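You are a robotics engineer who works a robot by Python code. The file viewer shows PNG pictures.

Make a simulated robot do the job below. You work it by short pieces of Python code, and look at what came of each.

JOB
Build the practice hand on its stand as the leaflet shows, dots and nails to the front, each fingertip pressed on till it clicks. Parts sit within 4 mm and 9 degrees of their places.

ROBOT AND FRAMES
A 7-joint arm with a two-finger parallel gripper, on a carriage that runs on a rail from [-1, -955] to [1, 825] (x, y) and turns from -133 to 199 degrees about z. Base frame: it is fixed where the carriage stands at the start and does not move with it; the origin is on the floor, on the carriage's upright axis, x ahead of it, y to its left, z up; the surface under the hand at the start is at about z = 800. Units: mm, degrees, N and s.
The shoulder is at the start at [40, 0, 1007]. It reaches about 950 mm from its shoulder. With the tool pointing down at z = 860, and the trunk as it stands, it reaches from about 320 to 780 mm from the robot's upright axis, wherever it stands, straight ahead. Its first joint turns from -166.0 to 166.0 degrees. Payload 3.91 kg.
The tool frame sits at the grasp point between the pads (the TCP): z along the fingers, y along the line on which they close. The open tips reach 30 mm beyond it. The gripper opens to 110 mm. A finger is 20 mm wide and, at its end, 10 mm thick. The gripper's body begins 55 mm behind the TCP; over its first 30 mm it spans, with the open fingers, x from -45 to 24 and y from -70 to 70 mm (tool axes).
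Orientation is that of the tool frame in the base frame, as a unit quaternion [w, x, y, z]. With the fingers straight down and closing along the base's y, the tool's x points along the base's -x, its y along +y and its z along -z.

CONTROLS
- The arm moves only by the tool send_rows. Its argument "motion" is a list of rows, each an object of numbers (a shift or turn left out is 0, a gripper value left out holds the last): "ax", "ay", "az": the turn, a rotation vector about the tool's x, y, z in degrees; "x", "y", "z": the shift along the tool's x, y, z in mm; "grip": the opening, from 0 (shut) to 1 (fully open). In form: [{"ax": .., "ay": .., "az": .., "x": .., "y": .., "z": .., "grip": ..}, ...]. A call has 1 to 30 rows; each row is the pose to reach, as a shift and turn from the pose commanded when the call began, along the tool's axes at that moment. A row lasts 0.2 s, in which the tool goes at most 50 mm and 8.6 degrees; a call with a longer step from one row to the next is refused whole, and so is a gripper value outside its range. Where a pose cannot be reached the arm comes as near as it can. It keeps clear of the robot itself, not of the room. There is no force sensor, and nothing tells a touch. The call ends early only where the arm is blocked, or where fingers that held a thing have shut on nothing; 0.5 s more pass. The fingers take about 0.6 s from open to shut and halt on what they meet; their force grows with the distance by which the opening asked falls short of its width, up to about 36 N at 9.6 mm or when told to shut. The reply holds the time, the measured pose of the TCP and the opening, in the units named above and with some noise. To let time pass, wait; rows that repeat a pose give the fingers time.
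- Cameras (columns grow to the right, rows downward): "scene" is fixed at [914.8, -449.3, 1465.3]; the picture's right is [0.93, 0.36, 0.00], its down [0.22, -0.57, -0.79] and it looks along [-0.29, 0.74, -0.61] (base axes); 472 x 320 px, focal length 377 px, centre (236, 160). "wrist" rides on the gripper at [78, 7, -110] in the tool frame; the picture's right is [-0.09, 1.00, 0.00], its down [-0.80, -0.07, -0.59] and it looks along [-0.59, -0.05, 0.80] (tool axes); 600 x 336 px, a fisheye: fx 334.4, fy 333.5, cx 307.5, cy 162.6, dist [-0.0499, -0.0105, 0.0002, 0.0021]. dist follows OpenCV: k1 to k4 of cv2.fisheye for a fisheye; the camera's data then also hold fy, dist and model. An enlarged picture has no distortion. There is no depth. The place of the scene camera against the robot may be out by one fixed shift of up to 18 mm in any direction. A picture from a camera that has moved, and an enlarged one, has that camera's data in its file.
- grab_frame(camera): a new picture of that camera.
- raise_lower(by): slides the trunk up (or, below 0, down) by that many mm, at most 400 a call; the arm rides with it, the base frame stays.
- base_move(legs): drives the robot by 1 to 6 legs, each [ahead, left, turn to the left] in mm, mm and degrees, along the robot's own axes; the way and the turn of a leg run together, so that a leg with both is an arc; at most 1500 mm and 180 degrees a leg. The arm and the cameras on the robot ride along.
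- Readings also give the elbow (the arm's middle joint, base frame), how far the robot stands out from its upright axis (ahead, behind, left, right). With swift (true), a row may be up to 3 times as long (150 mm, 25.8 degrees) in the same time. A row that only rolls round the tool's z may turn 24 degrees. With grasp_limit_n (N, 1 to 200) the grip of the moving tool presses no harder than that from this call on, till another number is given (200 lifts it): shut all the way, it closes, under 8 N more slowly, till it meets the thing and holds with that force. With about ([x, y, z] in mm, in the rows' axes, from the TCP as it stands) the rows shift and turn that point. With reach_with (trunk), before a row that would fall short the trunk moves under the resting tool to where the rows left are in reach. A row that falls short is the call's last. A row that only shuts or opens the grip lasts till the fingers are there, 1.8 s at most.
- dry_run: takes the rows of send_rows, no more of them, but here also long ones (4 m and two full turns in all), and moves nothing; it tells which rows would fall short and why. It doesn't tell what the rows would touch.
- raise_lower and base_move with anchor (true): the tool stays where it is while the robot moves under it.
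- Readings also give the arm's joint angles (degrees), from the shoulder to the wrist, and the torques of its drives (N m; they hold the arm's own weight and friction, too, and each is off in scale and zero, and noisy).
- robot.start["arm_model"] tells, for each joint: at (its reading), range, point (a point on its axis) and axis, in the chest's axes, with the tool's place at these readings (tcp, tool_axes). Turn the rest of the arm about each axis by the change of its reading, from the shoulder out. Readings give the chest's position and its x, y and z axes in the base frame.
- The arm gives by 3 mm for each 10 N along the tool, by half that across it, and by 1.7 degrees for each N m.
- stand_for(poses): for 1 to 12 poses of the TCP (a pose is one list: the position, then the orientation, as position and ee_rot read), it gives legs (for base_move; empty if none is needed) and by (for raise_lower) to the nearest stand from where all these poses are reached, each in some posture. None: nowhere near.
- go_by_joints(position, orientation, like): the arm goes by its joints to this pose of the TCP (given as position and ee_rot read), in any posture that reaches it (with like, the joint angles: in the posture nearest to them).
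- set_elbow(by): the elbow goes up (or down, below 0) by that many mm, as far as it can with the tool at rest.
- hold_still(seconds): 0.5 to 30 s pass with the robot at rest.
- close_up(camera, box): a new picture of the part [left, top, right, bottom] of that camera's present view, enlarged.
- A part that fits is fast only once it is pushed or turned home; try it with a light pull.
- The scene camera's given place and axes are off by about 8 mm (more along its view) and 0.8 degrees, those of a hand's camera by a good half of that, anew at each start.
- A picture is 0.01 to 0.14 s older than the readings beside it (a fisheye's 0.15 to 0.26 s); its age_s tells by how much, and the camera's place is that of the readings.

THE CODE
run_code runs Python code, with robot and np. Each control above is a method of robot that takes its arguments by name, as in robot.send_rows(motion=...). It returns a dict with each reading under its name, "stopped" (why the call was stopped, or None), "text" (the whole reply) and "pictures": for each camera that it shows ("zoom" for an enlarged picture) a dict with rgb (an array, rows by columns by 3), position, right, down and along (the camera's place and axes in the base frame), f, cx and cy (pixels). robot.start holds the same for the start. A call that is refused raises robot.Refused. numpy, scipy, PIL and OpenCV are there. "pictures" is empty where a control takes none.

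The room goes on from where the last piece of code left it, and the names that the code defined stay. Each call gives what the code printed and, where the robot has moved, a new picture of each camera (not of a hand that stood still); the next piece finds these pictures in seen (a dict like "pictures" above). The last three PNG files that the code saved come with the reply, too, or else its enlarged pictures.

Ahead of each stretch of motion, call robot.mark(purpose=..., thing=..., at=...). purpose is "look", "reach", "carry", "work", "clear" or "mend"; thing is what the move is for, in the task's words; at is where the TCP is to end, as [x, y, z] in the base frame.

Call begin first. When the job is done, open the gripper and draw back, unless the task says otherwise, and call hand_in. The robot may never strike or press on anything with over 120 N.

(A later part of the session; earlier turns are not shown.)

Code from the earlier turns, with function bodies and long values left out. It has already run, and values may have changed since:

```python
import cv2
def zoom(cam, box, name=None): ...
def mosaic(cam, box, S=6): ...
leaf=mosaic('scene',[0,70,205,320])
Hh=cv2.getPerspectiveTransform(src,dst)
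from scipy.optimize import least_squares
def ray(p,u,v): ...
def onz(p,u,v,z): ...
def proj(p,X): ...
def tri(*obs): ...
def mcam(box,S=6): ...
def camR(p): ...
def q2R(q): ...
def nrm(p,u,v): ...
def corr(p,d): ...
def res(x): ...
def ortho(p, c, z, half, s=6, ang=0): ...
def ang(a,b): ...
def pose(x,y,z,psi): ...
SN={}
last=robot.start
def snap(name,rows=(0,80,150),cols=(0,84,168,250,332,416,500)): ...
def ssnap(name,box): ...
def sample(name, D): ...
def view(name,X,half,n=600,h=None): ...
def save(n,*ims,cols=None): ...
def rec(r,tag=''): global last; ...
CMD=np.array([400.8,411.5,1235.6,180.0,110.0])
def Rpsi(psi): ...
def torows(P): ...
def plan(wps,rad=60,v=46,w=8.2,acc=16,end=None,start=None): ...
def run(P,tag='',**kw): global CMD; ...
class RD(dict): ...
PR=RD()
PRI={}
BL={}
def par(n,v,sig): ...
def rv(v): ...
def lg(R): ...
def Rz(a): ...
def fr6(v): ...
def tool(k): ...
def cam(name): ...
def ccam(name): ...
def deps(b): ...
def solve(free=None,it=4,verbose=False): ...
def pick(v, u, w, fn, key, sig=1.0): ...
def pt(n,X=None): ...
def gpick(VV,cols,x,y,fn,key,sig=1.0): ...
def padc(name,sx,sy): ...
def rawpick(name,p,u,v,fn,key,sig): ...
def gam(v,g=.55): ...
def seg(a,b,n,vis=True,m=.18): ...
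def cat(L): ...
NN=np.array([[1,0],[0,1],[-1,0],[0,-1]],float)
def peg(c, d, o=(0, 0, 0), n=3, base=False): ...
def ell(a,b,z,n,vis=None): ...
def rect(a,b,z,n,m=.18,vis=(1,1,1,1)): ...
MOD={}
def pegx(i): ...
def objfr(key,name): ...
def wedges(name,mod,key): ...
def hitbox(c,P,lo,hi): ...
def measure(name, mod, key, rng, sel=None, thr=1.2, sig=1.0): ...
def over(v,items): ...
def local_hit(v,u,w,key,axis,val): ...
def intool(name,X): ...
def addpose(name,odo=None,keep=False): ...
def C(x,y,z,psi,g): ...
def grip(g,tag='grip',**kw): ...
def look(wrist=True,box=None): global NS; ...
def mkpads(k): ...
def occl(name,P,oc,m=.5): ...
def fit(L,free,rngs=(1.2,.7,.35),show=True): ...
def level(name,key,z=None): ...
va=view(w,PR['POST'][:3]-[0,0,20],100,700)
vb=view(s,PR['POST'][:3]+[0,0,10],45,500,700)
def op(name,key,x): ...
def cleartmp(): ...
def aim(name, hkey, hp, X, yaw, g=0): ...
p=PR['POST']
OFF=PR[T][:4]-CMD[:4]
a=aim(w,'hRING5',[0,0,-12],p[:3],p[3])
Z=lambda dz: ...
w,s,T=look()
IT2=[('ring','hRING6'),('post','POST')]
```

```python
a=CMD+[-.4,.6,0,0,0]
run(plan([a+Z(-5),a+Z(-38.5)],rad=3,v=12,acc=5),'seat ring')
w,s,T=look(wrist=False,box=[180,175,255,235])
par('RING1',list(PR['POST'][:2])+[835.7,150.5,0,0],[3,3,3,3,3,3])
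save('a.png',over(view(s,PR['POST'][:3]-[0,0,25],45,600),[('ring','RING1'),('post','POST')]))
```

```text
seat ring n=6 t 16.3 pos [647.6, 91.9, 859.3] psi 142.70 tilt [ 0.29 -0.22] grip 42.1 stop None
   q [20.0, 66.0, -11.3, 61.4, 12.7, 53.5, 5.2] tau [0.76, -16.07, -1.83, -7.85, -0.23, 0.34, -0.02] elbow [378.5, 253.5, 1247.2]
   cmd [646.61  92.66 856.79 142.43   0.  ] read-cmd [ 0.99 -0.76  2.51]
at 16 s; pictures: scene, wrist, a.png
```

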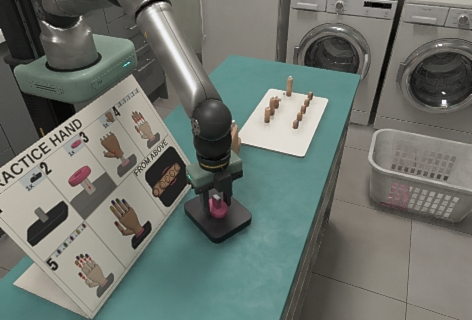

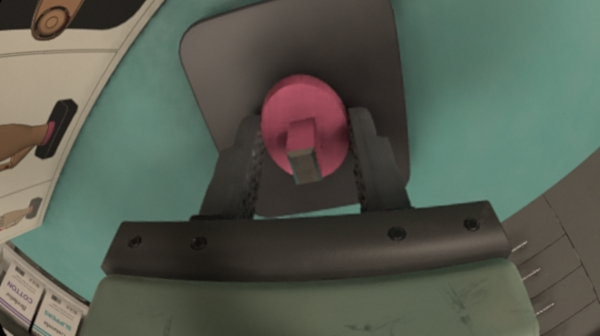

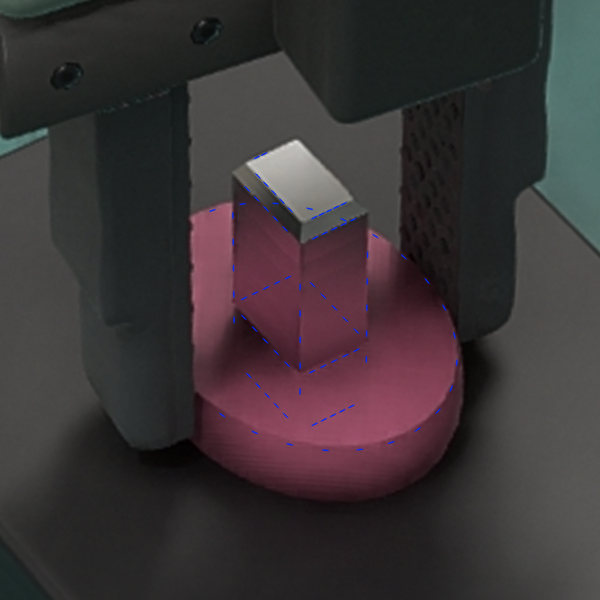

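```python
snap('w7'); BL.pop(('read','s7')); addpose('w7',None,True)
robot.mark(purpose='clear',thing='pink cuff ring',at=[647,94,920])
grip(54,'open')
q=PR['PALM0']; OFF=np.array([.2,2.0,.3,.2])
robot.mark(purpose='reach',thing='palm',at=[q[0],q[1],912])
c0=CMD.copy()
run(plan([np.array([c0[0],c0[1],995,c0[3],54]),C(q[0],q[1],1000,q[3],50),C(q[0],q[1],972,q[3],48)],rad=[70,28],end=10),'over palm')
w,s,T=look(box=[195,85,273,180])
par('POST8',PR['POST'],[3,3,.05,2,.02,.02]); ssnap('s8b',[180,180,255,230]); PR['T8b']=PR['T8']; PR['G8b']=PR['G8']; PRI['T8b']=PRI['T8']; PRI['G8b']=PRI['G8']
IT2=[('palm','PALM0'),(mkpads(T[1:]),'hID')]
save('a.png',over(view(w,q[:3]-[0,0,25],70,600),IT2),over(view(s,q[:3]-[0,0,20],70,600),IT2))
save('b.png',over(view('s8b',PR['POST'][:3]-[0,0,25],40,500),[('ring','RING1'),('post','POST')]),view('w2',q[:3]-[0,-10,60],80,500))
```

```text
open n=1 t 16.9 pos [647.6, 92.0, 857.4] psi 142.70 tilt [0. 0.] grip 53.9 stop None
   q [20.0, 66.2, -11.2, 61.5, 12.8, 53.3, 5.1] tau [-0.85, -18.73, -1.84, -10.22, -0.1, -0.01, 0.08] elbow [377.7, 249.5, 1245.5]
   cmd [646.61  92.66 856.79 142.43  54.  ] read-cmd [ 0.99 -0.66  0.61]
over palm n=12 t 19.8 pos [609.3, 266.2, 971.8] psi 97.13 tilt [ 0.25 -0.07] grip 48.0 stop None
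   q [-4.2, 44.2, -23.3, 89.1, 20.8, 50.9, 56.5] tau [0.23, -15.28, -3.07, -9.71, -0.07, 0.06, -0.01] elbow [330.0, 390.6, 1377.8]
   cmd [608.38 266.   971.7   96.85  48.  ] read-cmd [0.92 0.2  0.1 ]
at 20 s; pictures: scene, wrist, a.png, b.png
```

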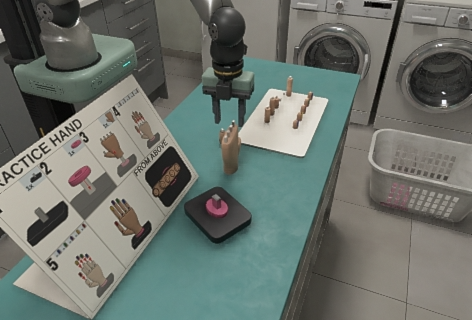

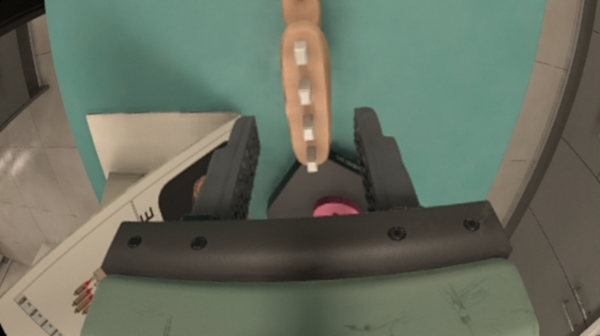

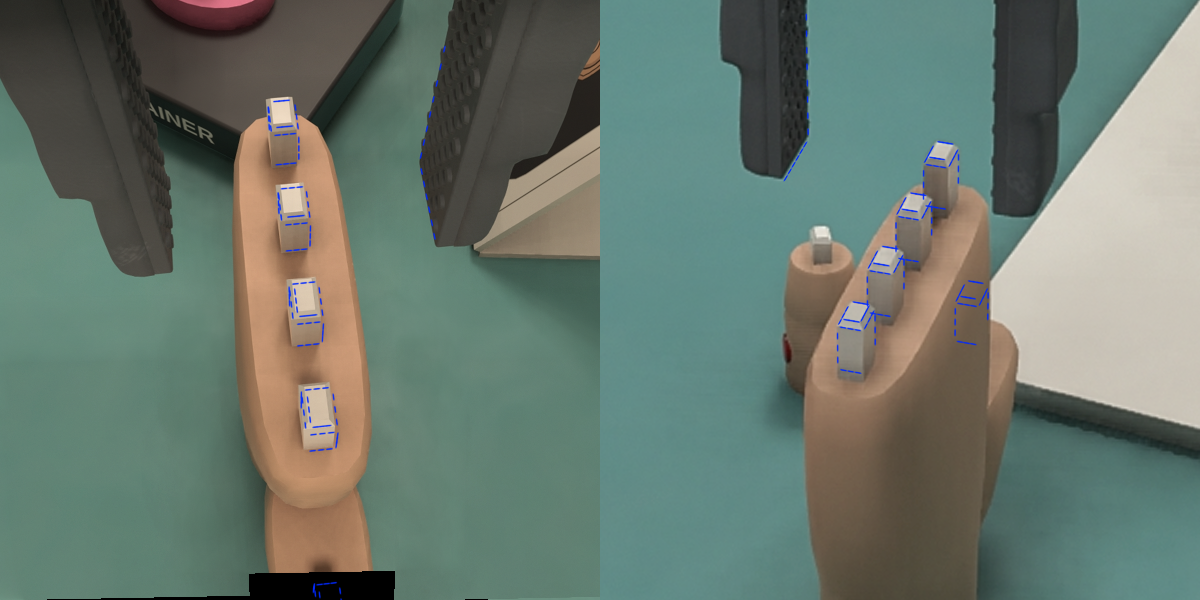

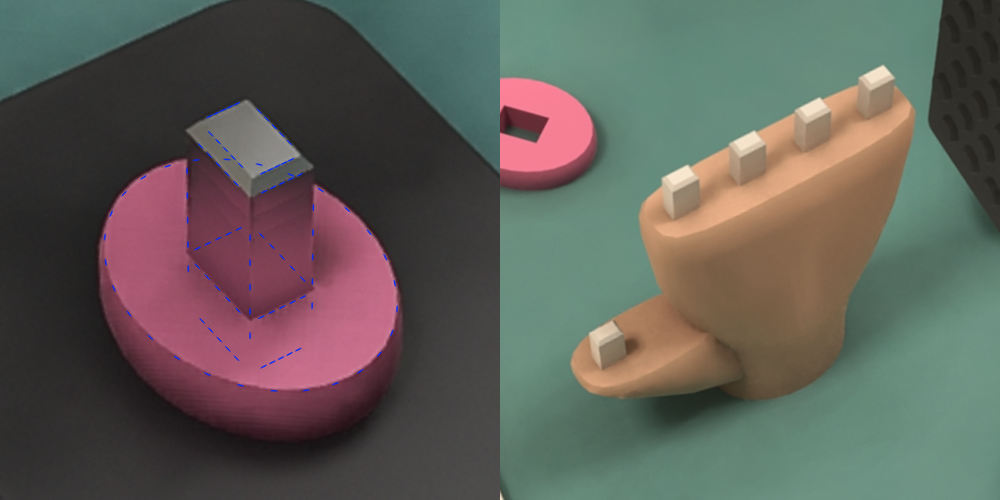

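```python
def face(name,o,ex,ey,wmm,hmm,s=6):
    j,i=np.meshgrid((np.arange(int(wmm*s))+.5)/s-wmm/2,(np.arange(int(hmm*s))+.5)/s-hmm/2)
    X=np.array(o)+j[...,None]*np.array(ex)+i[...,None]*np.array(ey); oc,Rc=cam(name)
    return dict(rgb=sample(name,(X-oc)@Rc))
o,R=fr6(PR['POST'])
save('a.png',gam(face('w8',o+R@[0,-55,-53],-R[:,0]*-1,[0,0,-1],160,50),.5),gam(face('s0',o+R@[0,55,-53],-R[:,0],[0,0,-1],160,50),.5),gam(face('w0',o+R@[0,55,-53],-R[:,0],[0,0,-1],160,50),.5),cols=1)
lr=cv2.warpPerspective(leaf,Hh,(1650,1150),flags=cv2.INTER_CUBIC)
save('b.png',gam(dict(rgb=cv2.resize(lr[290:520,0:400],None,fx=1.5,fy=1.5)),.45),gam(dict(rgb=cv2.resize(lr[870:1100,500:900],None,fx=1.5,fy=1.5)),.45))
p=PR['POST']
for psi in(-29.5,):
    rows=torows([C(q[0],q[1],912,97,0),C(q[0],q[1],1000,97,0),C(630,180,1000,30,0),C(p[0],p[1],1000,psi,0),C(p[0],p[1],945,psi,0)])
    print(robot.dry_run(motion=rows)['text'])
```

```text
every row is in reach
at 20 s; pictures: scene, wrist, a.png, b.png
```

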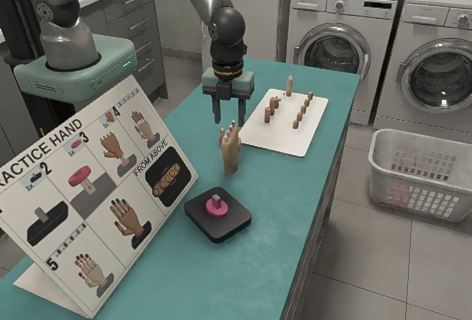

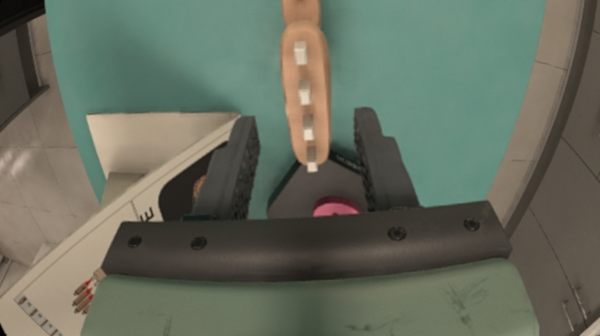

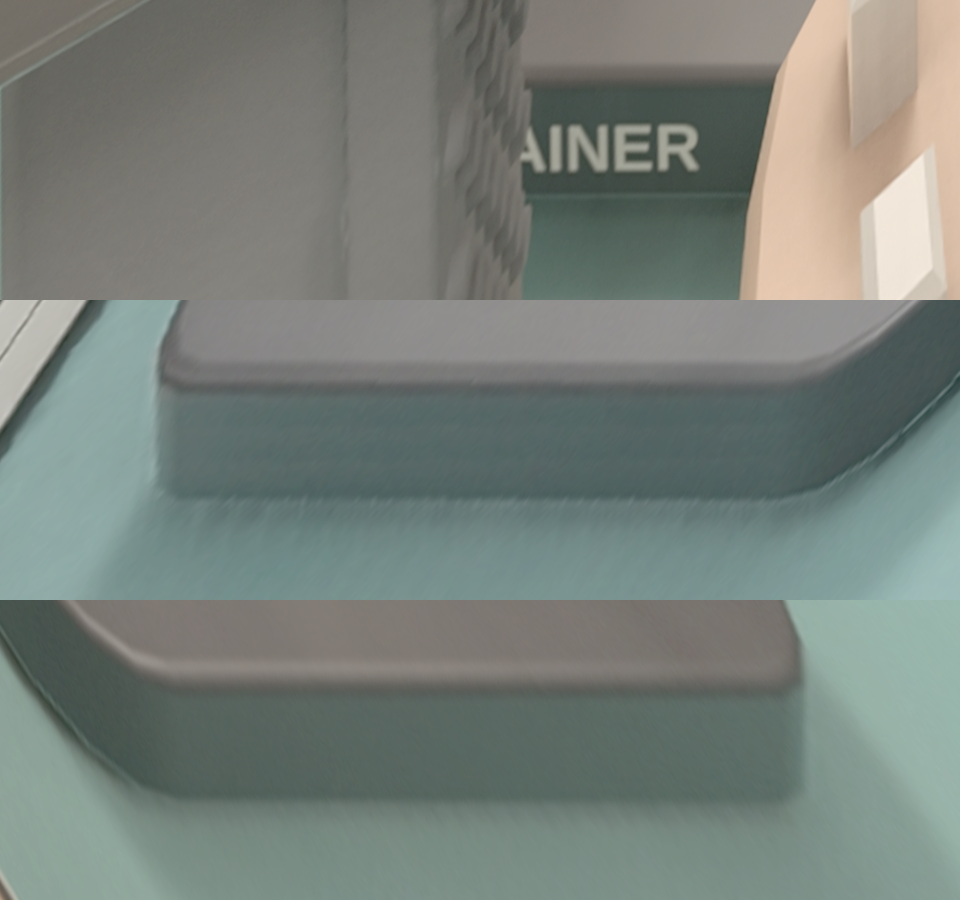

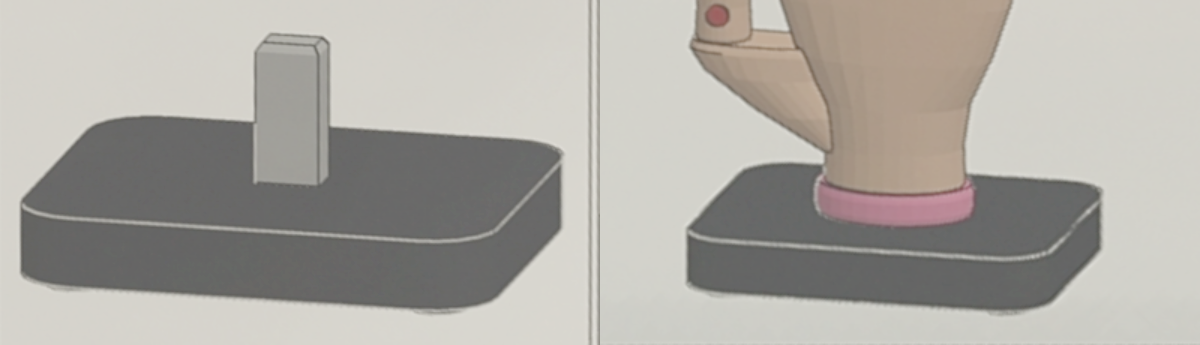

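```python
AM=robot.start['arm_model']
def fk(qq,chest):
    R=np.eye(3); t=np.zeros(3); pts=[]
    for i in range(7):
        p_=np.array(AM['point'][i]); a=np.array(AM['axis'][i]); pts.append(R@p_+t)
        Ri=rv(a/np.linalg.norm(a)*(qq[i]-AM['at'][i])); t=t+R@(p_-Ri@p_); R=R@Ri
    return R@np.array(AM['tcp'])+t+chest, R@np.array(AM['tool_axes']).T, np.array(pts)+chest
ch=np.array(last['chest position']); print(fk(last['joint angles'],ch)[0],last['position'],ch,last['trunk travel left (down, up)'])
def ik(X,psi,q0,fix,ch):
    def f(qq):
        o,R,_=fk(qq,ch); return np.concatenate([o-X,lg(R.T@Rpsi(psi))*5,[(qq[fix[0]]-fix[1])*5]])
    return least_squares(f,q0).x
LEAF=np.array([[x,y,1064-(x-396)*264/135] for x in np.linspace(396,531,12) for y in np.linspace(-220,205,30)])
def clear(pts):
    S_=np.concatenate([pts[a]+(pts[b]-pts[a])*np.linspace(0,1,20)[:,None] for a,b in[(1,3),(3,5)]])
    return np.linalg.norm(S_[:,None]-LEAF[None],axis=2).min()
for j7 in(172,168,160,150):
    qq=ik([647,94,945],-29.5,[20,60,0,60,0,57,170],(6,j7),ch); pts=fk(qq,ch)[2]; print(qq,pts[3],clear(pts))
for psi in(-35,-45,-60,-80):
    rows=torows([C(q[0],q[1],912,97,0),C(q[0],q[1],1000,97,0),C(630,180,1000,30,0),C(p[0],p[1],1000,psi,0),C(p[0],p[1],945,psi,0)])
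    print(psi,robot.dry_run(motion=rows)['text'])
for k in('T8b','G8b','POST8','POST5'): PR.pop(k)
for k in [k for k in BL if k[-1]=='POST5']: BL.pop(k)
fit([(w,'palm','PALM0'),(s,'pads8','hID'),(w,'stand','POST6')],[T]);
fit([('w7','post','POST6',lambda P:P[:,2]>838),('w7','stand','POST6',lambda P:np.abs((P-PR['POST'][:3])@Rz(150.5)[:,1])>35)],['T7'],(2,1.2,.7,.35));
fit([(w,'palm','PALM0'),(s,'pads8','hID')],None,(.4,));
for k in('HE','SC','PALM0','POST','POST6','T7','T8','dPEG','dPOST','dPALM'): print(k,PR[k])
print(intool(w,PR['PALM0'][:3]))
for k in '345678': print(k,PR['T'+k][:4]-(SN['s'+k]['cmd'][:4] if k!='3' else [728,311,885,224]),PR['T'+k][4:],PR['T'+k][:3]-SN['s'+k]['rd']['position'])
```

```text
[607.21 266.6  971.51] [609.3, 266.2, 971.8] [   0.1  382.6 1127.2] [-572.0, 18.0]
[ 13.72  59.9  -23.72  62.31  23.19  62.07 172.  ] [ 372.68  285.7  1287.86] 189.7129957050592
[  9.87  61.68 -32.14  62.31  31.42  63.91 168.  ] [ 381.16  302.85 1279.28] 188.1402150121229
[  2.24  67.85 -51.34  62.31  50.19  70.29 160.  ] [ 399.51  339.02 1248.59] 181.2794017944288
[ -5.36  88.78 -91.73  63.7   89.99  91.88 150.57] [ 421.83  380.49 1136.48] 149.17551892594832
-35 every row is in reach
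-45 every row is in reach
-60 would fall short: row 4, 5 (row 4: joint 7 at its end (1 is at the shoulder); short by 10.0 mm and 10.0 degrees; another posture of the arm reaches the last pose; with reach_with the robot looks for a place from which the rows are in reach)
-80 would fall short: row 4, 5 (row 4: joint 7 at its end (1 is at the shoulder); short by 24.0 mm and 29.0 degrees; another posture of the arm reaches the last pose; with reach_with the robot looks for a place from which the rows are in reach)
   ('w8', 'palm', 'PALM0') 73 med 0.35 out 10
   ('s8', 'pads8', 'hID') 14 med 0.97 out 6
T8 [607.94 268.29 971.14  97.12  -0.03  -0.18] +- [0.06 0.11 0.19 0.03 0.07 0.07]
   ('w7', 'post', 'POST6') 11 med 0.16 out 2
   ('w7', 'stand', 'POST6') 12 med 0.23 out 0
T7 [645.64  95.53 859.64 142.71  -0.15  -0.26] +- [0.13 0.1  0.23 0.06 0.07 0.08]
   ('w8', 'palm', 'PALM0') 82 med 0.25 out 12
   ('s8', 'pads8', 'hID') 14 med 0.47 out 1
HE [  85.9     9.24 -117.71    0.34   -0.32    0.05]
SC [ 918.03 -443.33 1450.49   -1.06   -0.87    0.18]
PALM0 [609.   266.71 927.82  97.11  -0.     0.  ]
POST [647.99  92.79 865.68 150.6   -0.    -0.  ]
POST6 [648.15  92.24 865.91 150.64  -0.     0.  ]
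T7 [646.64  93.69 859.43 142.72  -0.19  -0.24]
T8 [608.33 267.34 971.43  97.14  -0.06  -0.2 ]
dPEG [ 4.54  3.04  1.    1.52 13.39]
dPOST [ 9.02  6.01  1.4   2.53 42.28]
dPALM [ 23.16  64.13 -60.  ]
[ -0.64  -0.44 -43.61]
3 [ 0.52  1.38 -1.02  0.23] [-0.16  0.08] [ 1.92 -0.82 -0.82]
4 [0.67 0.93 0.75 0.26] [0.02 0.13] [-0.24  0.12 -0.28]
5 [ 0.81  0.9  -0.67  0.09] [-0.24 -0.09] [ 0.14  0.05 -0.94]
6 [ 1.29 -0.35  1.38  0.32] [-0.12 -0.11] [ 0.9  -0.78  1.47]
7 [0.03 1.02 2.64 0.28] [-0.19 -0.24] [-0.96  1.79  0.13]
8 [-0.05  1.34 -0.27  0.28] [-0.06 -0.2 ] [-0.97  1.14 -0.37]
at 20 s; pictures: scene, wrist
```

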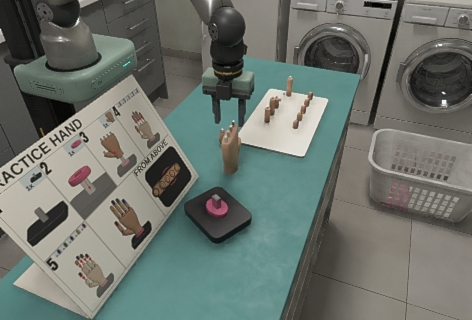

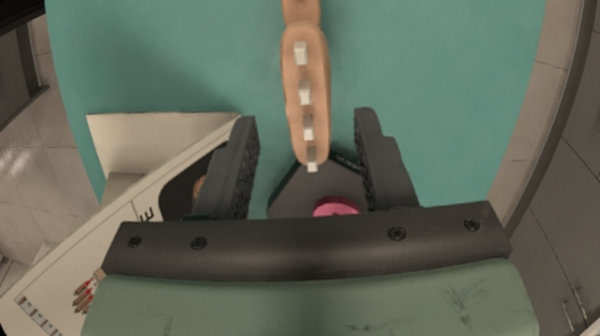

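```python
o,R=fr6(PR['PALM0'])
save('a.png',*[over(view(k,o+R@pegx(i)-[0,0,6],11,300),[('palm','PALM0')]) for k in('w8','s8','s0') for i in range(4)],cols=4)
```

```text
at 20 s; pictures: a.png
```

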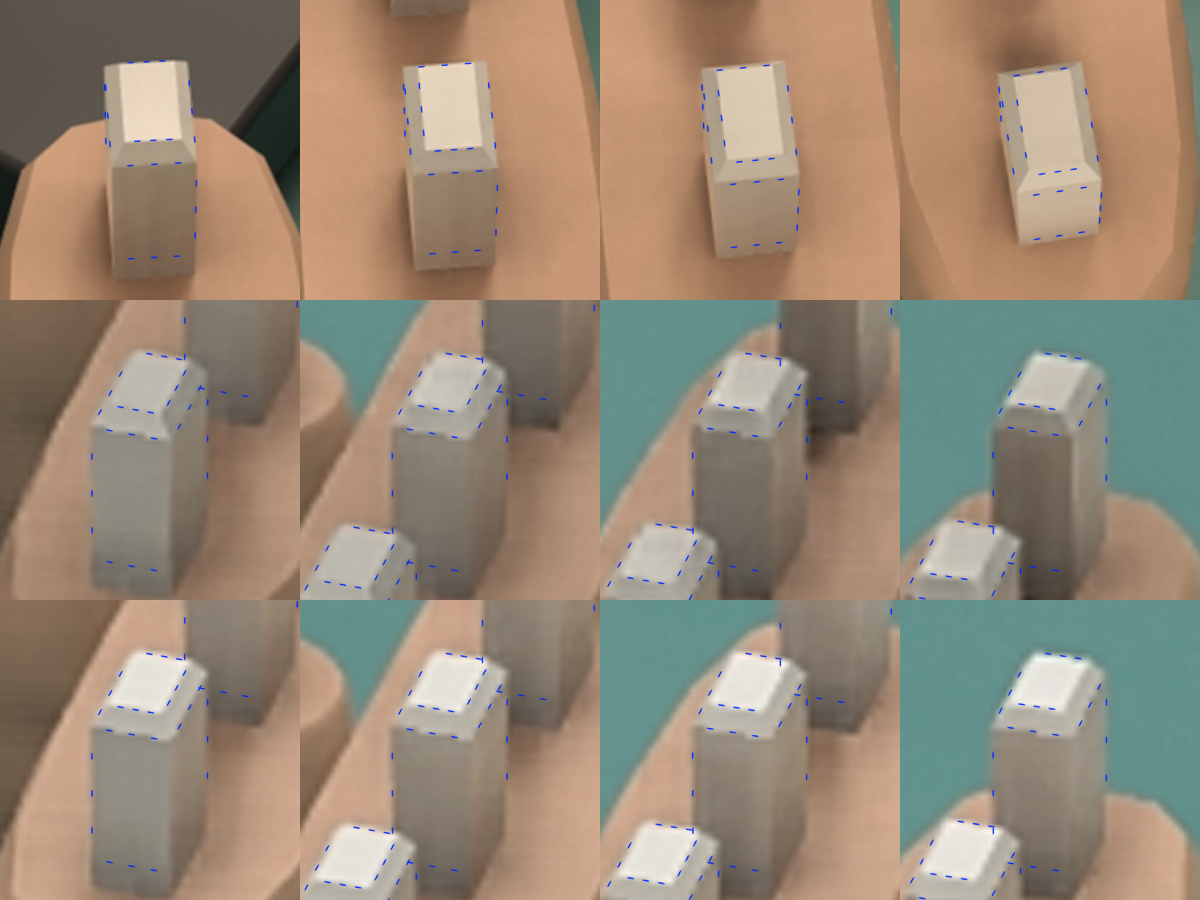

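```python
par('dPEG',[4.5,3,1,1.6,16],[.3,.3,.3,.4,1])
hi=lambda P:P[:,2]>900
L=[('s0','palm','PALM0',hi),('w0','palm','PALM0'),('w1','palm','PALM0'),('w2','palm','PALM0'),(w,'palm','PALM0'),(s,'pads8','hID')]
fit(L,None,(.8,.6,.4,.3));
for k in('HE','SC','PALM0','POST','POST6','T7','T8','dPEG','dPOST','dPALM','dTRAY','dPADE','PAD','O0'): print(k,PR[k])
print(intool(w,PR['PALM0'][:3]))
for k in '345678': print(k,PR['T'+k][:4]-(SN['s'+k]['cmd'][:4] if k!='3' else [728,311,885,224]),PR['T'+k][4:],PR['T'+k][:3]-SN['s'+k]['rd']['position'])
o,R=fr6(PR['PALM0'])
a=face('w2',o+R@[10,0,-65],-R[:,0],[0,0,-1],150,150,4); b=face('s0',o+R@[0,0,-65],-R[:,1],[0,0,-1],75,150,4); c=face('w8',o+R@[0,0,-16],R[:,1],R[:,0],75,150,4)
save('a.png',a,b,c)
```

```text
('s0', 'palm', 'PALM0') 105 med 0.12 out 0
   ('w0', 'palm', 'PALM0') 64 med 0.12 out 1
   ('w1', 'palm', 'PALM0') 71 med 0.14 out 0
   ('w2', 'palm', 'PALM0') 151 med 0.14 out 1
   ('w8', 'palm', 'PALM0') 104 med 0.12 out 10
   ('s8', 'pads8', 'hID') 14 med 0.19 out 0
HE [  85.91    9.26 -117.78    0.34   -0.33    0.05]
SC [ 918.   -443.44 1450.66   -1.07   -0.87    0.19]
PALM0 [608.97 266.67 927.77  97.1   -0.     0.  ]
POST [647.95  92.66 865.68 150.6   -0.    -0.  ]
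POST6 [648.12  92.14 865.91 150.63  -0.     0.  ]
T7 [646.61  93.59 859.41 142.72  -0.19  -0.24]
T8 [608.27 267.84 972.08  97.11  -0.05  -0.22]
dPEG [ 4.55  3.06  1.02  1.51 16.04]
dPOST [ 9.02  6.02  1.4   2.53 42.3 ]
dPALM [ 23.12  64.07 -60.  ]
dTRAY [104.97 170.1 ]
dPADE [ 9.64 29.96  1.  ]
PAD [ 9.65 29.97  1.08]
O0 [ 1.49 -3.65 -0.09  0.14]
[ -1.18  -0.38 -44.31]
3 [ 0.53  1.37 -1.15  0.24] [-0.16  0.08] [ 1.93 -0.83 -0.95]
4 [0.68 0.91 0.61 0.25] [0.02 0.13] [-0.23  0.1  -0.42]
5 [ 0.79  0.78 -0.69  0.09] [-0.24 -0.08] [ 0.12 -0.06 -0.96]
6 [ 1.27 -0.44  1.35  0.31] [-0.12 -0.11] [ 0.88 -0.88  1.44]
7 [-0.01  0.93  2.62  0.28] [-0.19 -0.24] [-0.99  1.69  0.11]
8 [-0.1   1.83  0.38  0.26] [-0.05 -0.22] [-1.03  1.64  0.28]
at 20 s; pictures: a.png
```

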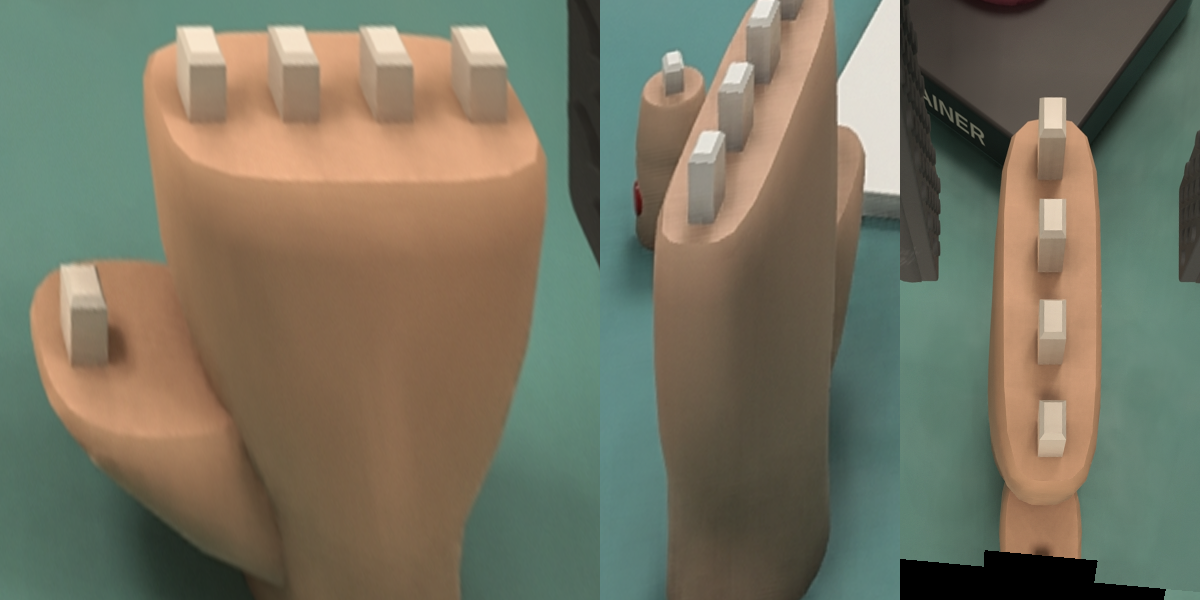

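```python
OFF=np.array([.4,1.2,.4,.25]); q=PR['PALM0'].copy(); g=q[:3]+Rz(q[3])@[1.5,0,0]
robot.mark(purpose='reach',thing='palm',at=[g[0],g[1],908])
run(plan([C(g[0],g[1],950,q[3],46),C(g[0],g[1],908,q[3],44)],rad=15,acc=10,end=6),'down')
snap('w9a'); SN['s9a']={'cmd':CMD.copy()}; addpose('w9a'); PR['T9a'][:4]=CMD[:4]+OFF
grip(0)
w,s,T=look(box=[195,90,273,180])
fit([('w9a','palm','PALM0')],['T9a'],(1.5,1,.6,.3)); print(PR['T9a'][:4]-CMD[:4])
par('hPALM9',list(intool('w9a',q[:3]))+[0,0,0],[3,3,3,3,2,2]); PR[T][:]=PR['T9a']
IT2=[('palm','hPALM9')]
fit([(w,'palm','hPALM9'),(s,'palm','hPALM9',hi)],[T,'hPALM9'])
save('a.png',over(view(w,q[:3]+[0,15,-15],55,600),IT2),over(view(s,q[:3]-[0,0,20],55,600),IT2))
```

```text
down n=6 t 21.3 pos [608.4, 266.4, 908.9] psi 97.13 tilt [ 0.25 -0.07] grip 45.3 stop None
   q [-2.7, 50.2, -21.0, 89.4, 23.0, 44.5, 55.0] tau [0.05, -15.98, -3.22, -8.22, 0.01, -0.02, -0.05] elbow [351.9, 382.6, 1344.3]
   cmd [608.38 266.96 907.6   96.85  44.  ] read-cmd [ 0.02 -0.56  1.3 ]
grip n=1 t 21.9 pos [608.3, 266.4, 909.1] psi 97.13 tilt [ 0.25 -0.07] grip 31.0 stop None
   q [-2.7, 50.1, -21.0, 89.4, 23.0, 44.5, 55.0] tau [-0.35, -15.16, -3.32, -9.12, -0.02, 0.09, 0.07] elbow [351.9, 382.6, 1344.3]
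   cmd [608.38 266.96 907.6   96.85   0.  ] read-cmd [-0.08 -0.56  1.5 ]
   ('w9a', 'palm', 'PALM0') 54 med 0.77 out 18
T9a [608.48 267.69 907.95  97.22  -0.08  -0.22] +- [0.03 0.2  0.24 0.05 0.07 0.05]
[0.1  0.72 0.35 0.37]
   ('w9', 'palm', 'hPALM9') 74 med 0.16 out 4
   ('s9', 'palm', 'hPALM9') 62 med 0.20 out 5
T9 [609.22 266.57 908.63  97.12  -0.09  -0.23] +- [0.28 0.6  0.47 0.08 0.08 0.08]
hPALM9 [-1.28 -0.13 20.21 -0.1   0.23 -0.29] +- [0.06 0.03 0.1  0.06 0.05 0.05]
at 22 s; pictures: scene, wrist, a.png
```

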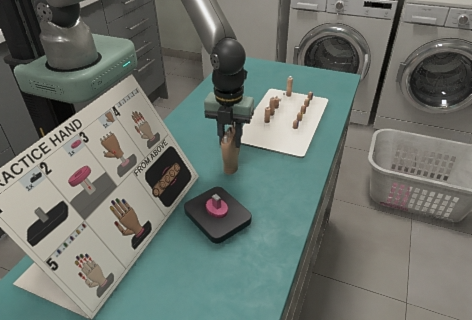

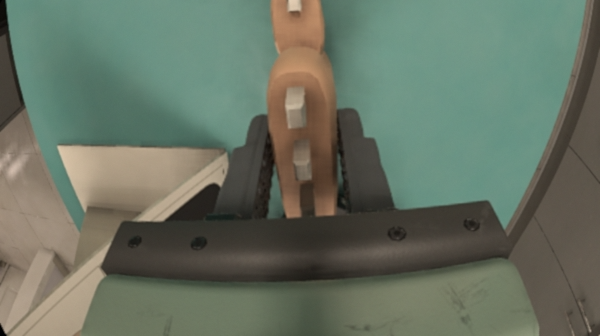

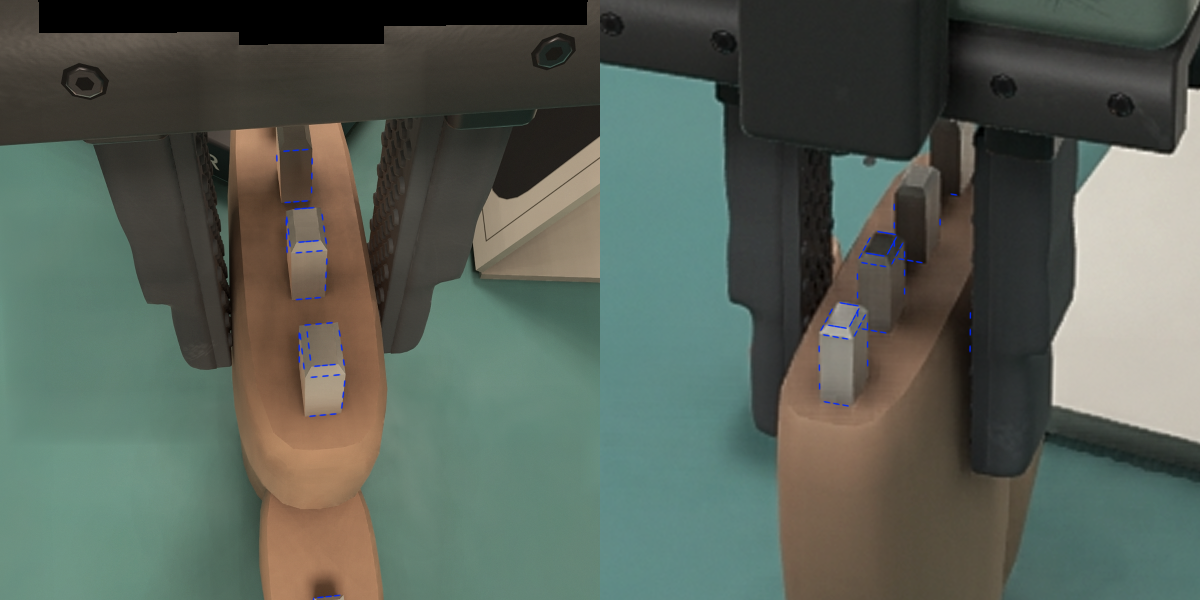

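```python
def forget(*names):
    for k in [k for k in BL if k[1] in names]: BL.pop(k)
forget('w9a'); PR.pop('T9a'); PR.pop('G9a')
p=PR['POST6'].copy()
robot.mark(purpose='carry',thing='palm',at=[p[0],p[1],944])
c0=CMD.copy(); g=p[:3]+Rz(p[3]-180)@[1.3,0,0]
P_=plan([c0+Z(110),C(g[0],g[1],1018,p[3]-180,0),C(g[0],g[1],988,p[3]-180,0)],rad=[65,28],end=10)
print(len(P_)); run(P_,'palm over post')
w,s,T=look(box=[165,95,250,235])
par('hPALM10',PR['hPALM9'],[3,3,3,3,3,3])
IT2=[('palm','hPALM10'),('post','POST6'),('stand','POST6'),(mkpads(T[1:]),'hID')]
save('a.png',over(view(w,CMD[:3]+[20,-10,-15],60,600,800),IT2),over(view(s,CMD[:3]-[0,0,60],70,600,800),IT2))
```

```text
21
palm over post n=21 t 26.5 pos [648.9, 90.0, 987.1] psi 330.57 tilt [ 0.19 -0.17] grip 31.1 stop None
   q [4.6, 62.9, -46.6, 60.5, 42.9, 71.8, 163.2] tau [-0.6, -18.6, -7.4, -9.16, -0.09, 0.04, -0.04] elbow [388.8, 327.0, 1274.4]
   cmd [648.85  90.3  987.6  -29.62   0.  ] read-cmd [ 0.05 -0.3  -0.5 ]
at 26 s; pictures: scene, wrist, a.png
```

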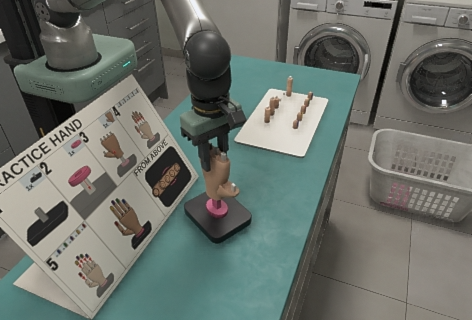

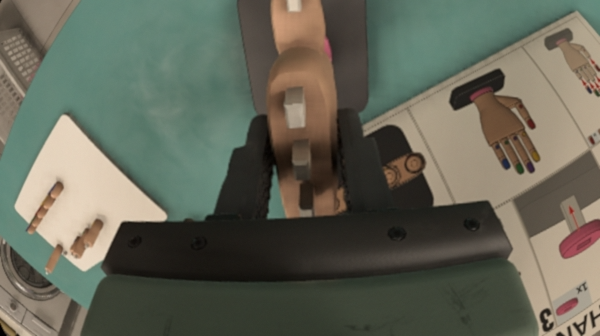

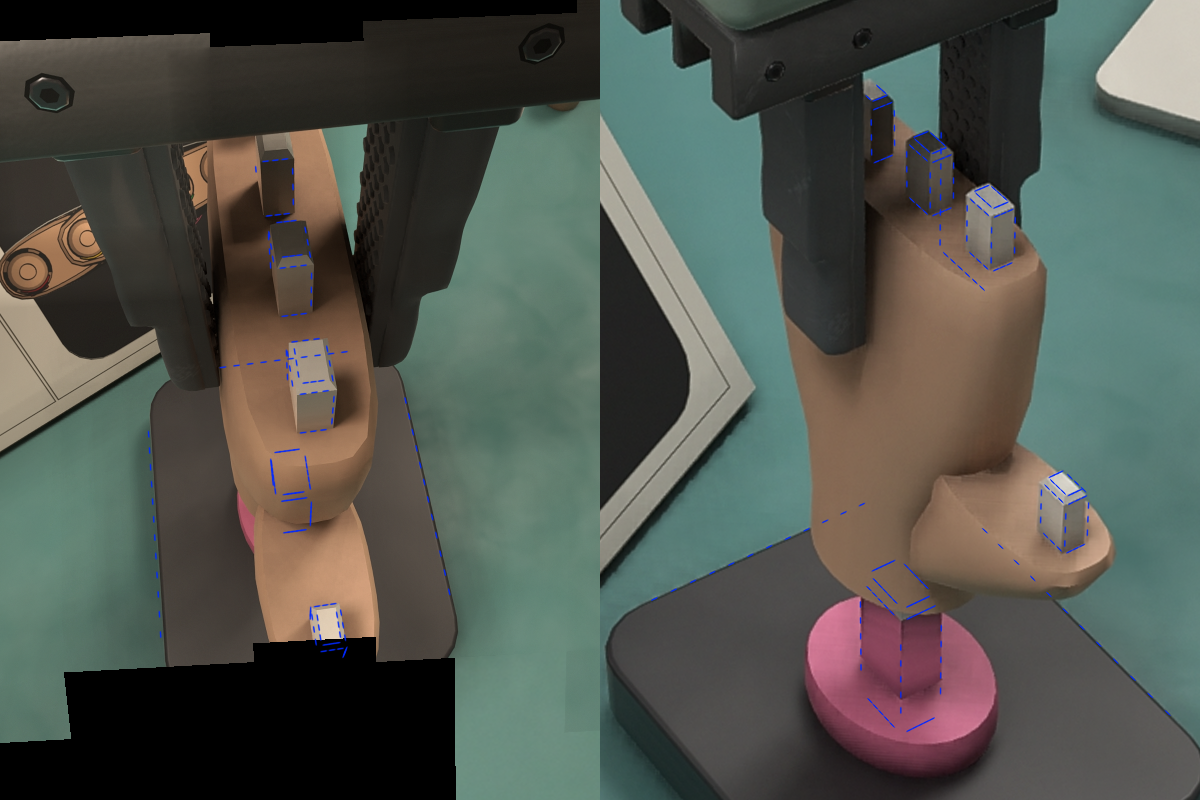

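```python
def rrect(c,a,b,z,r,n,m):
    L=[]
    for i in range(4):
        nn=np.append(NN[i],0); t=np.array([-nn[1],nn[0],0]); h,l=(a,b) if i%2==0 else (b,a)
        ax=nn*(h-r)+[0,0,z-r]; u=np.array([(c-ax)@nn,c[2]-ax[2]]); u/=np.linalg.norm(u)
        P=ax+r*(nn*u[1]+np.array([0,0,-u[0]])); L.append(seg(P-t*l,P+t*l,n,u[0]<-.02,m))
    return cat(L)
par('dSTAND',[67.5,55,42,2],[2,2,.3,1]); MOD['stand']=lambda c:rrect(c,PR['dSTAND'][0],PR['dSTAND'][1],-PR['dSTAND'][2],PR['dSTAND'][3],12,.2)
sides=lambda P:np.abs((P-PR['POST6'][:3])@Rz(150.5)[:,1])>40
L=[(w,'palm','hPALM10'),(s,'palm','hPALM10'),(w,'stand','POST6',sides),(s,'pads10','hID',lambda P:P[:,2]>2000),(w,'tray','TRAY')]
fit(L,[T,'hPALM10']);
fit(L+[(s,'post','POST6',lambda P:(P[:,2]>838)&(P[:,2]<855)),('w5','stand','POST'),('w6','stand','POST6')],None,(.6,.35));
for k in('HE','SC','POST','POST6','T10','hPALM10','dSTAND','dPALM'): print(k,PR[k])
o,R=objfr('hPALM10',w); print('palm top',o,'bottom',o+R@[0,0,-128],'tilt',np.degrees(R[:2,2]))
def offs(ks):
    for k in ks: k=str(k); d=PR['T'+k][:4]-(SN['s'+k]['cmd'][:4] if k!='3' else [728,311,885,224]); d[3]=(d[3]+180)%360-180; print(k,d,PR['T'+k][4:],PR['T'+k][:3]-SN['s'+k]['rd']['position'])
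offs(range(3,11))
```

```text
('w10', 'palm', 'hPALM10') 69 med 0.15 out 4
   ('s10', 'palm', 'hPALM10') 112 med 0.16 out 1
   ('w10', 'stand', 'POST6') 24 med 1.13 out 12
   ('w10', 'tray', 'TRAY') 41 med 0.05 out 0
T10 [649.13  90.75 988.73 -29.49  -0.15  -0.15] +- [0.08 0.12 0.11 0.03 0.01 0.05]
hPALM10 [-1.29  0.24 20.06 -0.   -0.21 -0.25] +- [0.06 0.03 0.1  0.05 0.05 0.06]
   ('w10', 'palm', 'hPALM10') 71 med 0.15 out 4
   ('s10', 'palm', 'hPALM10') 113 med 0.13 out 2
   ('w10', 'stand', 'POST6') 24 med 0.10 out 0
   ('w10', 'tray', 'TRAY') 41 med 0.05 out 0
   ('s10', 'post', 'POST6') 9 med 0.14 out 1
   ('w5', 'stand', 'POST') 25 med 0.23 out 0
   ('w6', 'stand', 'POST6') 28 med 0.16 out 1
HE [  85.95    9.32 -117.81    0.33   -0.35    0.04]
SC [ 918.28 -443.34 1450.95   -1.09   -0.89    0.17]
POST [647.95  92.54 865.73 150.62  -0.    -0.  ]
POST6 [648.1   92.06 865.9  150.61  -0.     0.  ]
T10 [649.09  90.7  988.7  -29.46  -0.18  -0.15]
hPALM10 [-1.23  0.21 20.17  0.01 -0.19 -0.2 ]
dSTAND [67.38 54.36 41.89  0.95]
dPALM [ 23.1   64.08 -60.08]
palm top [ 648.06   91.55 1008.86] bottom [648.56  90.55 880.86] tilt [-0.22  0.45]
3 [ 0.41  1.32 -1.21  0.26] [-0.17  0.08] [ 1.81 -0.88 -1.01]
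4 [0.57 0.86 0.55 0.27] [0.01 0.14] [-0.34  0.05 -0.48]
5 [ 0.79  0.68 -0.77  0.1 ] [-0.25 -0.09] [ 0.12 -0.16 -1.05]
6 [ 1.26 -0.51  1.23  0.31] [-0.13 -0.12] [ 0.87 -0.95  1.32]
7 [-0.03  0.83  2.57  0.28] [-0.19 -0.24] [-1.02  1.6   0.06]
8 [-0.22  1.68  0.22  0.26] [-0.04 -0.22] [-1.14  1.48  0.12]
9 [ 0.71 -0.55  0.95  0.28] [-0.09 -0.22] [ 0.8   0.02 -0.55]
10 [0.24 0.4  1.1  0.16] [-0.18 -0.15] [0.19 0.7  1.6 ]
at 26 s; pictures: none, as the robot has not moved
```

```python
p=PR['POST6'].copy(); OFF=PR[T][:4]-CMD[:4]
a=aim(w,'hPALM10',[0,0,-128],p[:3],p[3]-180); print(a-CMD)
run(plan([a+Z(7),a+Z(1.5)],rad=3,v=6,acc=4),'near')
w,s,T=look(box=[165,95,250,235])
par('hPALM11',PR['hPALM10'],[1,1,1,1,1,1])
fit([(w,'palm','hPALM11'),(s,'palm','hPALM11'),(w,'stand','POST6',sides),(w,'tray','TRAY')],[T,'hPALM11']);
o,R=objfr('hPALM11',w); print('bottom-post',o+R@[0,0,-128]-p[:3],'tilt',np.degrees(R[:2,2])); offs([10,11])
```

```text
[ -0.46   1.5  -14.96   0.06   0.  ]
near n=4 t 27.5 pos [649.0, 91.0, 974.6] psi 330.57 tilt [ 0.19 -0.17] grip 31.1 stop None
   q [4.4, 63.5, -46.2, 61.5, 43.2, 70.3, 162.8] tau [-0.14, -18.35, -7.19, -9.77, 0.03, -0.01, 0.09] elbow [391.6, 329.1, 1273.7]
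   cmd [648.39  91.81 974.14 -29.56   0.  ] read-cmd [ 0.61 -0.81  0.46]
   ('w11', 'palm', 'hPALM11') 66 med 0.15 out 4
   ('s11', 'palm', 'hPALM11') 118 med 0.11 out 1
   ('w11', 'stand', 'POST6') 24 med 0.75 out 9
   ('w11', 'tray', 'TRAY') 42 med 0.05 out 1
T11 [648.13  92.33 975.3  -29.41  -0.3   -0.14] +- [0.08 0.1  0.1  0.02 0.01 0.05]
hPALM11 [-1.2   0.27 20.21  0.03 -0.27 -0.19] +- [0.06 0.03 0.1  0.06 0.05 0.06]
bottom-post [-0.54 -0.21  1.61] tilt [-0.18  0.64]
10 [0.24 0.4  1.1  0.16] [-0.18 -0.15] [0.19 0.7  1.6 ]
11 [-0.27  0.52  1.16  0.15] [-0.3  -0.14] [-0.87  1.33  0.7 ]
at 28 s; pictures: scene, wrist, 446_zoom.png, 447_zoom.png, 448_zoom.png
```

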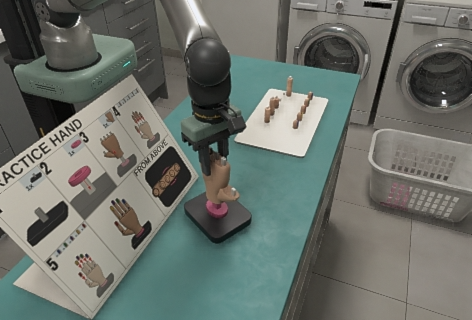

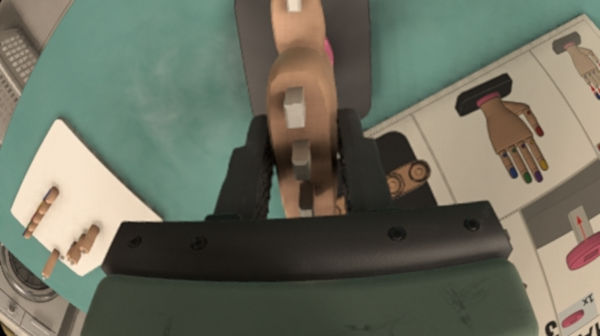

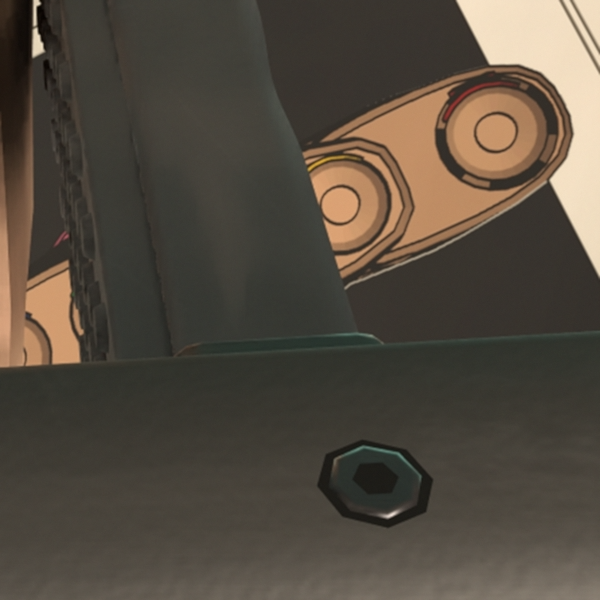

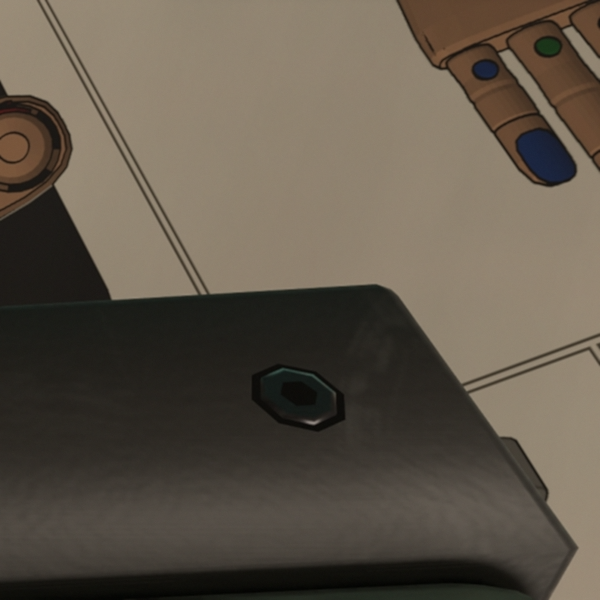

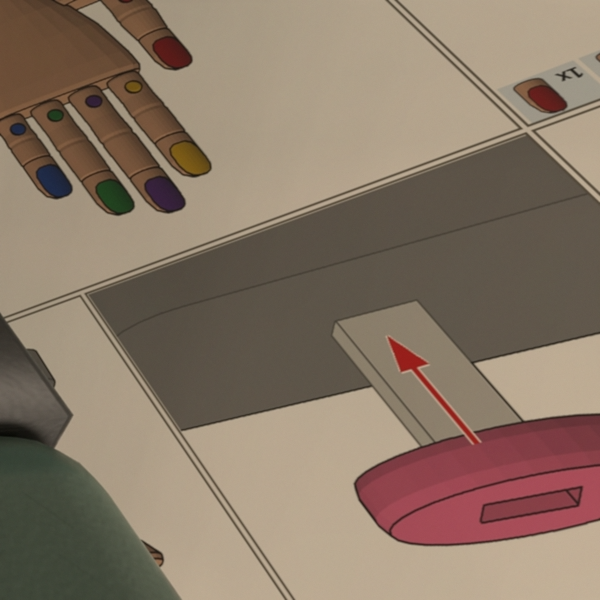

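```python
a=CMD+[.4,.1,0,0,0]
run(plan([a+Z(-2),a+Z(-33)+[.1,-.3,0,0,0]],rad=1,v=8,acc=3),'seat palm')
w,s,T=look(box=[165,115,250,235])
par('hPALM12',PR['hPALM11'],[1,1,1,1,1,1]); par('POST12',PR['POST6'],[2,2,.05,1,.02,.02]); PR[T][2]+=1
fit([(w,'palm','hPALM12'),(s,'palm','hPALM12'),(w,'stand','POST12',sides),(s,'stand','POST12')],[T,'hPALM12','POST12']);
o,R=objfr('hPALM12',w); print('bottom-post',o+R@[0,0,-128]-p[:3],'tilt',np.degrees(R[:2,2])); offs([10,11,12])
IT2=[('palm','hPALM12'),('stand','POST12')]
save('a.png',over(view(w,CMD[:3]+[20,-10,-25],60,500,600),IT2),over(view(s,CMD[:3]-[0,0,55],70,500,600),IT2))
```

```text
seat palm n=7 t 29.1 pos [649.5, 92.1, 944.5] psi 330.57 tilt [ 0.22 -0.06] grip 31.1 stop None
   q [4.3, 66.5, -46.7, 61.7, 45.8, 68.5, 161.7] tau [0.55, -15.72, -5.72, -7.26, -0.05, -0.06, -0.05] elbow [398.2, 325.3, 1257.1]
   cmd [648.89  91.61 941.14 -29.56   0.  ] read-cmd [0.61 0.49 3.36]
   ('w12', 'palm', 'hPALM12') 70 med 0.14 out 6
   ('s12', 'palm', 'hPALM12') 112 med 0.15 out 2
   ('w12', 'stand', 'POST12') 24 med 0.45 out 0
   ('s12', 'stand', 'POST12') 19 med 0.43 out 0
T12 [648.18  93.17 943.27 -29.34  -0.16  -0.17] +- [0.11 0.2  0.19 0.07 0.07 0.07]
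hPALM12 [-1.16  0.36 20.17  0.03 -0.36 -0.13] +- [0.06 0.03 0.1  0.06 0.05 0.06]
POST12 [648.31  92.63 865.92 150.57  -0.     0.  ] +- [0.28 0.22 0.05 0.13 0.02 0.02]
bottom-post [ -0.58   0.84 -30.47] tilt [-0.1   0.54]
10 [0.24 0.4  1.1  0.16] [-0.18 -0.15] [0.19 0.7  1.6 ]
11 [-0.27  0.52  1.16  0.15] [-0.3  -0.14] [-0.87  1.33  0.7 ]
12 [-0.71  1.56  2.13  0.22] [-0.16 -0.17] [-1.32  1.07 -1.23]
at 29 s; pictures: scene, wrist, a.png
```

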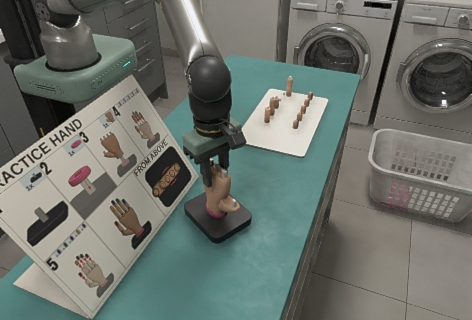

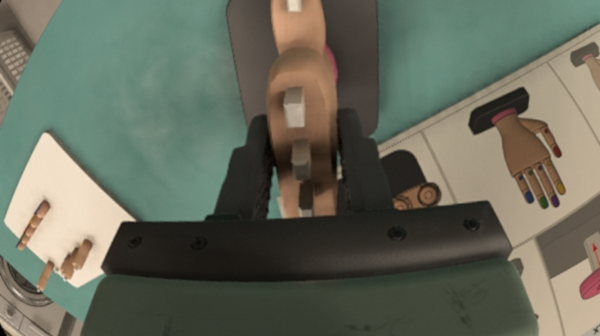

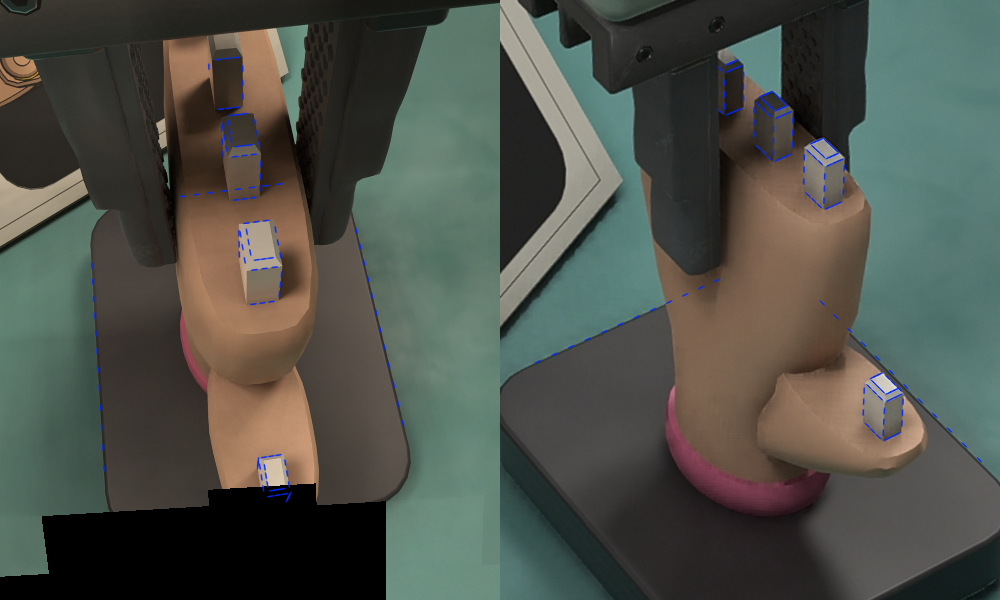

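```python
robot.mark(purpose='clear',thing='palm',at=[648,92,1020])
grip(46,'open')
OFF=np.array([.3,.7,.4,.25]); f=PR['Fblu'].copy(); print(f,PR['Fgrn'],PR['TRAY'])
robot.mark(purpose='reach',thing='little finger (blue dot)',at=[f[0],f[1],853])
c0=CMD.copy(); ty=90+PR['TRAY'][3]
P_=plan([c0+Z(115),C(f[0],f[1],1030,ty,34),C(f[0],f[1],892,ty,32)],rad=[55,110],end=10)
print(len(P_)); run(P_,'over blue')
w,s,T=look()
ssnap('s13b',[165,115,250,235])
def alias(k):
    par('T'+k+'b',PR['T'+k],1); par('G'+k+'b',PR['G'+k],1)
alias('13')
IT2=[('fpeg','Fblu'),('fpeg','Fgrn'),('fpeg','Fyel'),('tray','TRAY'),(mkpads(T[1:]),'hID')]
save('a.png',over(view(w,f[:3]-[0,10,5],55,600,700),IT2),over(view(s,f[:3]-[0,0,5],55,600,700),IT2))
```

```text
open n=1 t 29.9 pos [650.0, 91.7, 940.0] psi 330.68 tilt [ 0.19 -0.17] grip 46.1 stop None
   q [4.4, 66.7, -46.5, 61.7, 45.9, 68.2, 161.6] tau [-1.19, -17.88, -7.06, -7.92, -0.09, -0.02, 0.01] elbow [396.6, 326.0, 1253.5]
   cmd [648.89  91.61 941.14 -29.56  46.  ] read-cmd [ 1.11  0.09 -1.14]
[631.96 597.45 849.64 269.54  -0.     0.  ] [631.77 551.51 871.62 269.17  -0.    -0.  ] [676.94 544.9  807.35  -0.31  -0.     0.  ]
22
over blue n=22 t 34.8 pos [631.6, 596.0, 892.3] psi 89.51 tilt [-0.08  0.08] grip 31.1 stop None
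   q [-32.7, 58.0, -21.7, 76.2, 24.2, 50.4, 95.3] tau [-0.78, -17.16, -3.77, -9.22, -0.01, 0.02, 0.11] elbow [334.8, 552.0, 1300.1]
   cmd [631.66 596.75 891.6   89.44  32.  ] read-cmd [-0.06 -0.75  0.7 ]
at 35 s; pictures: scene, wrist, a.png
```

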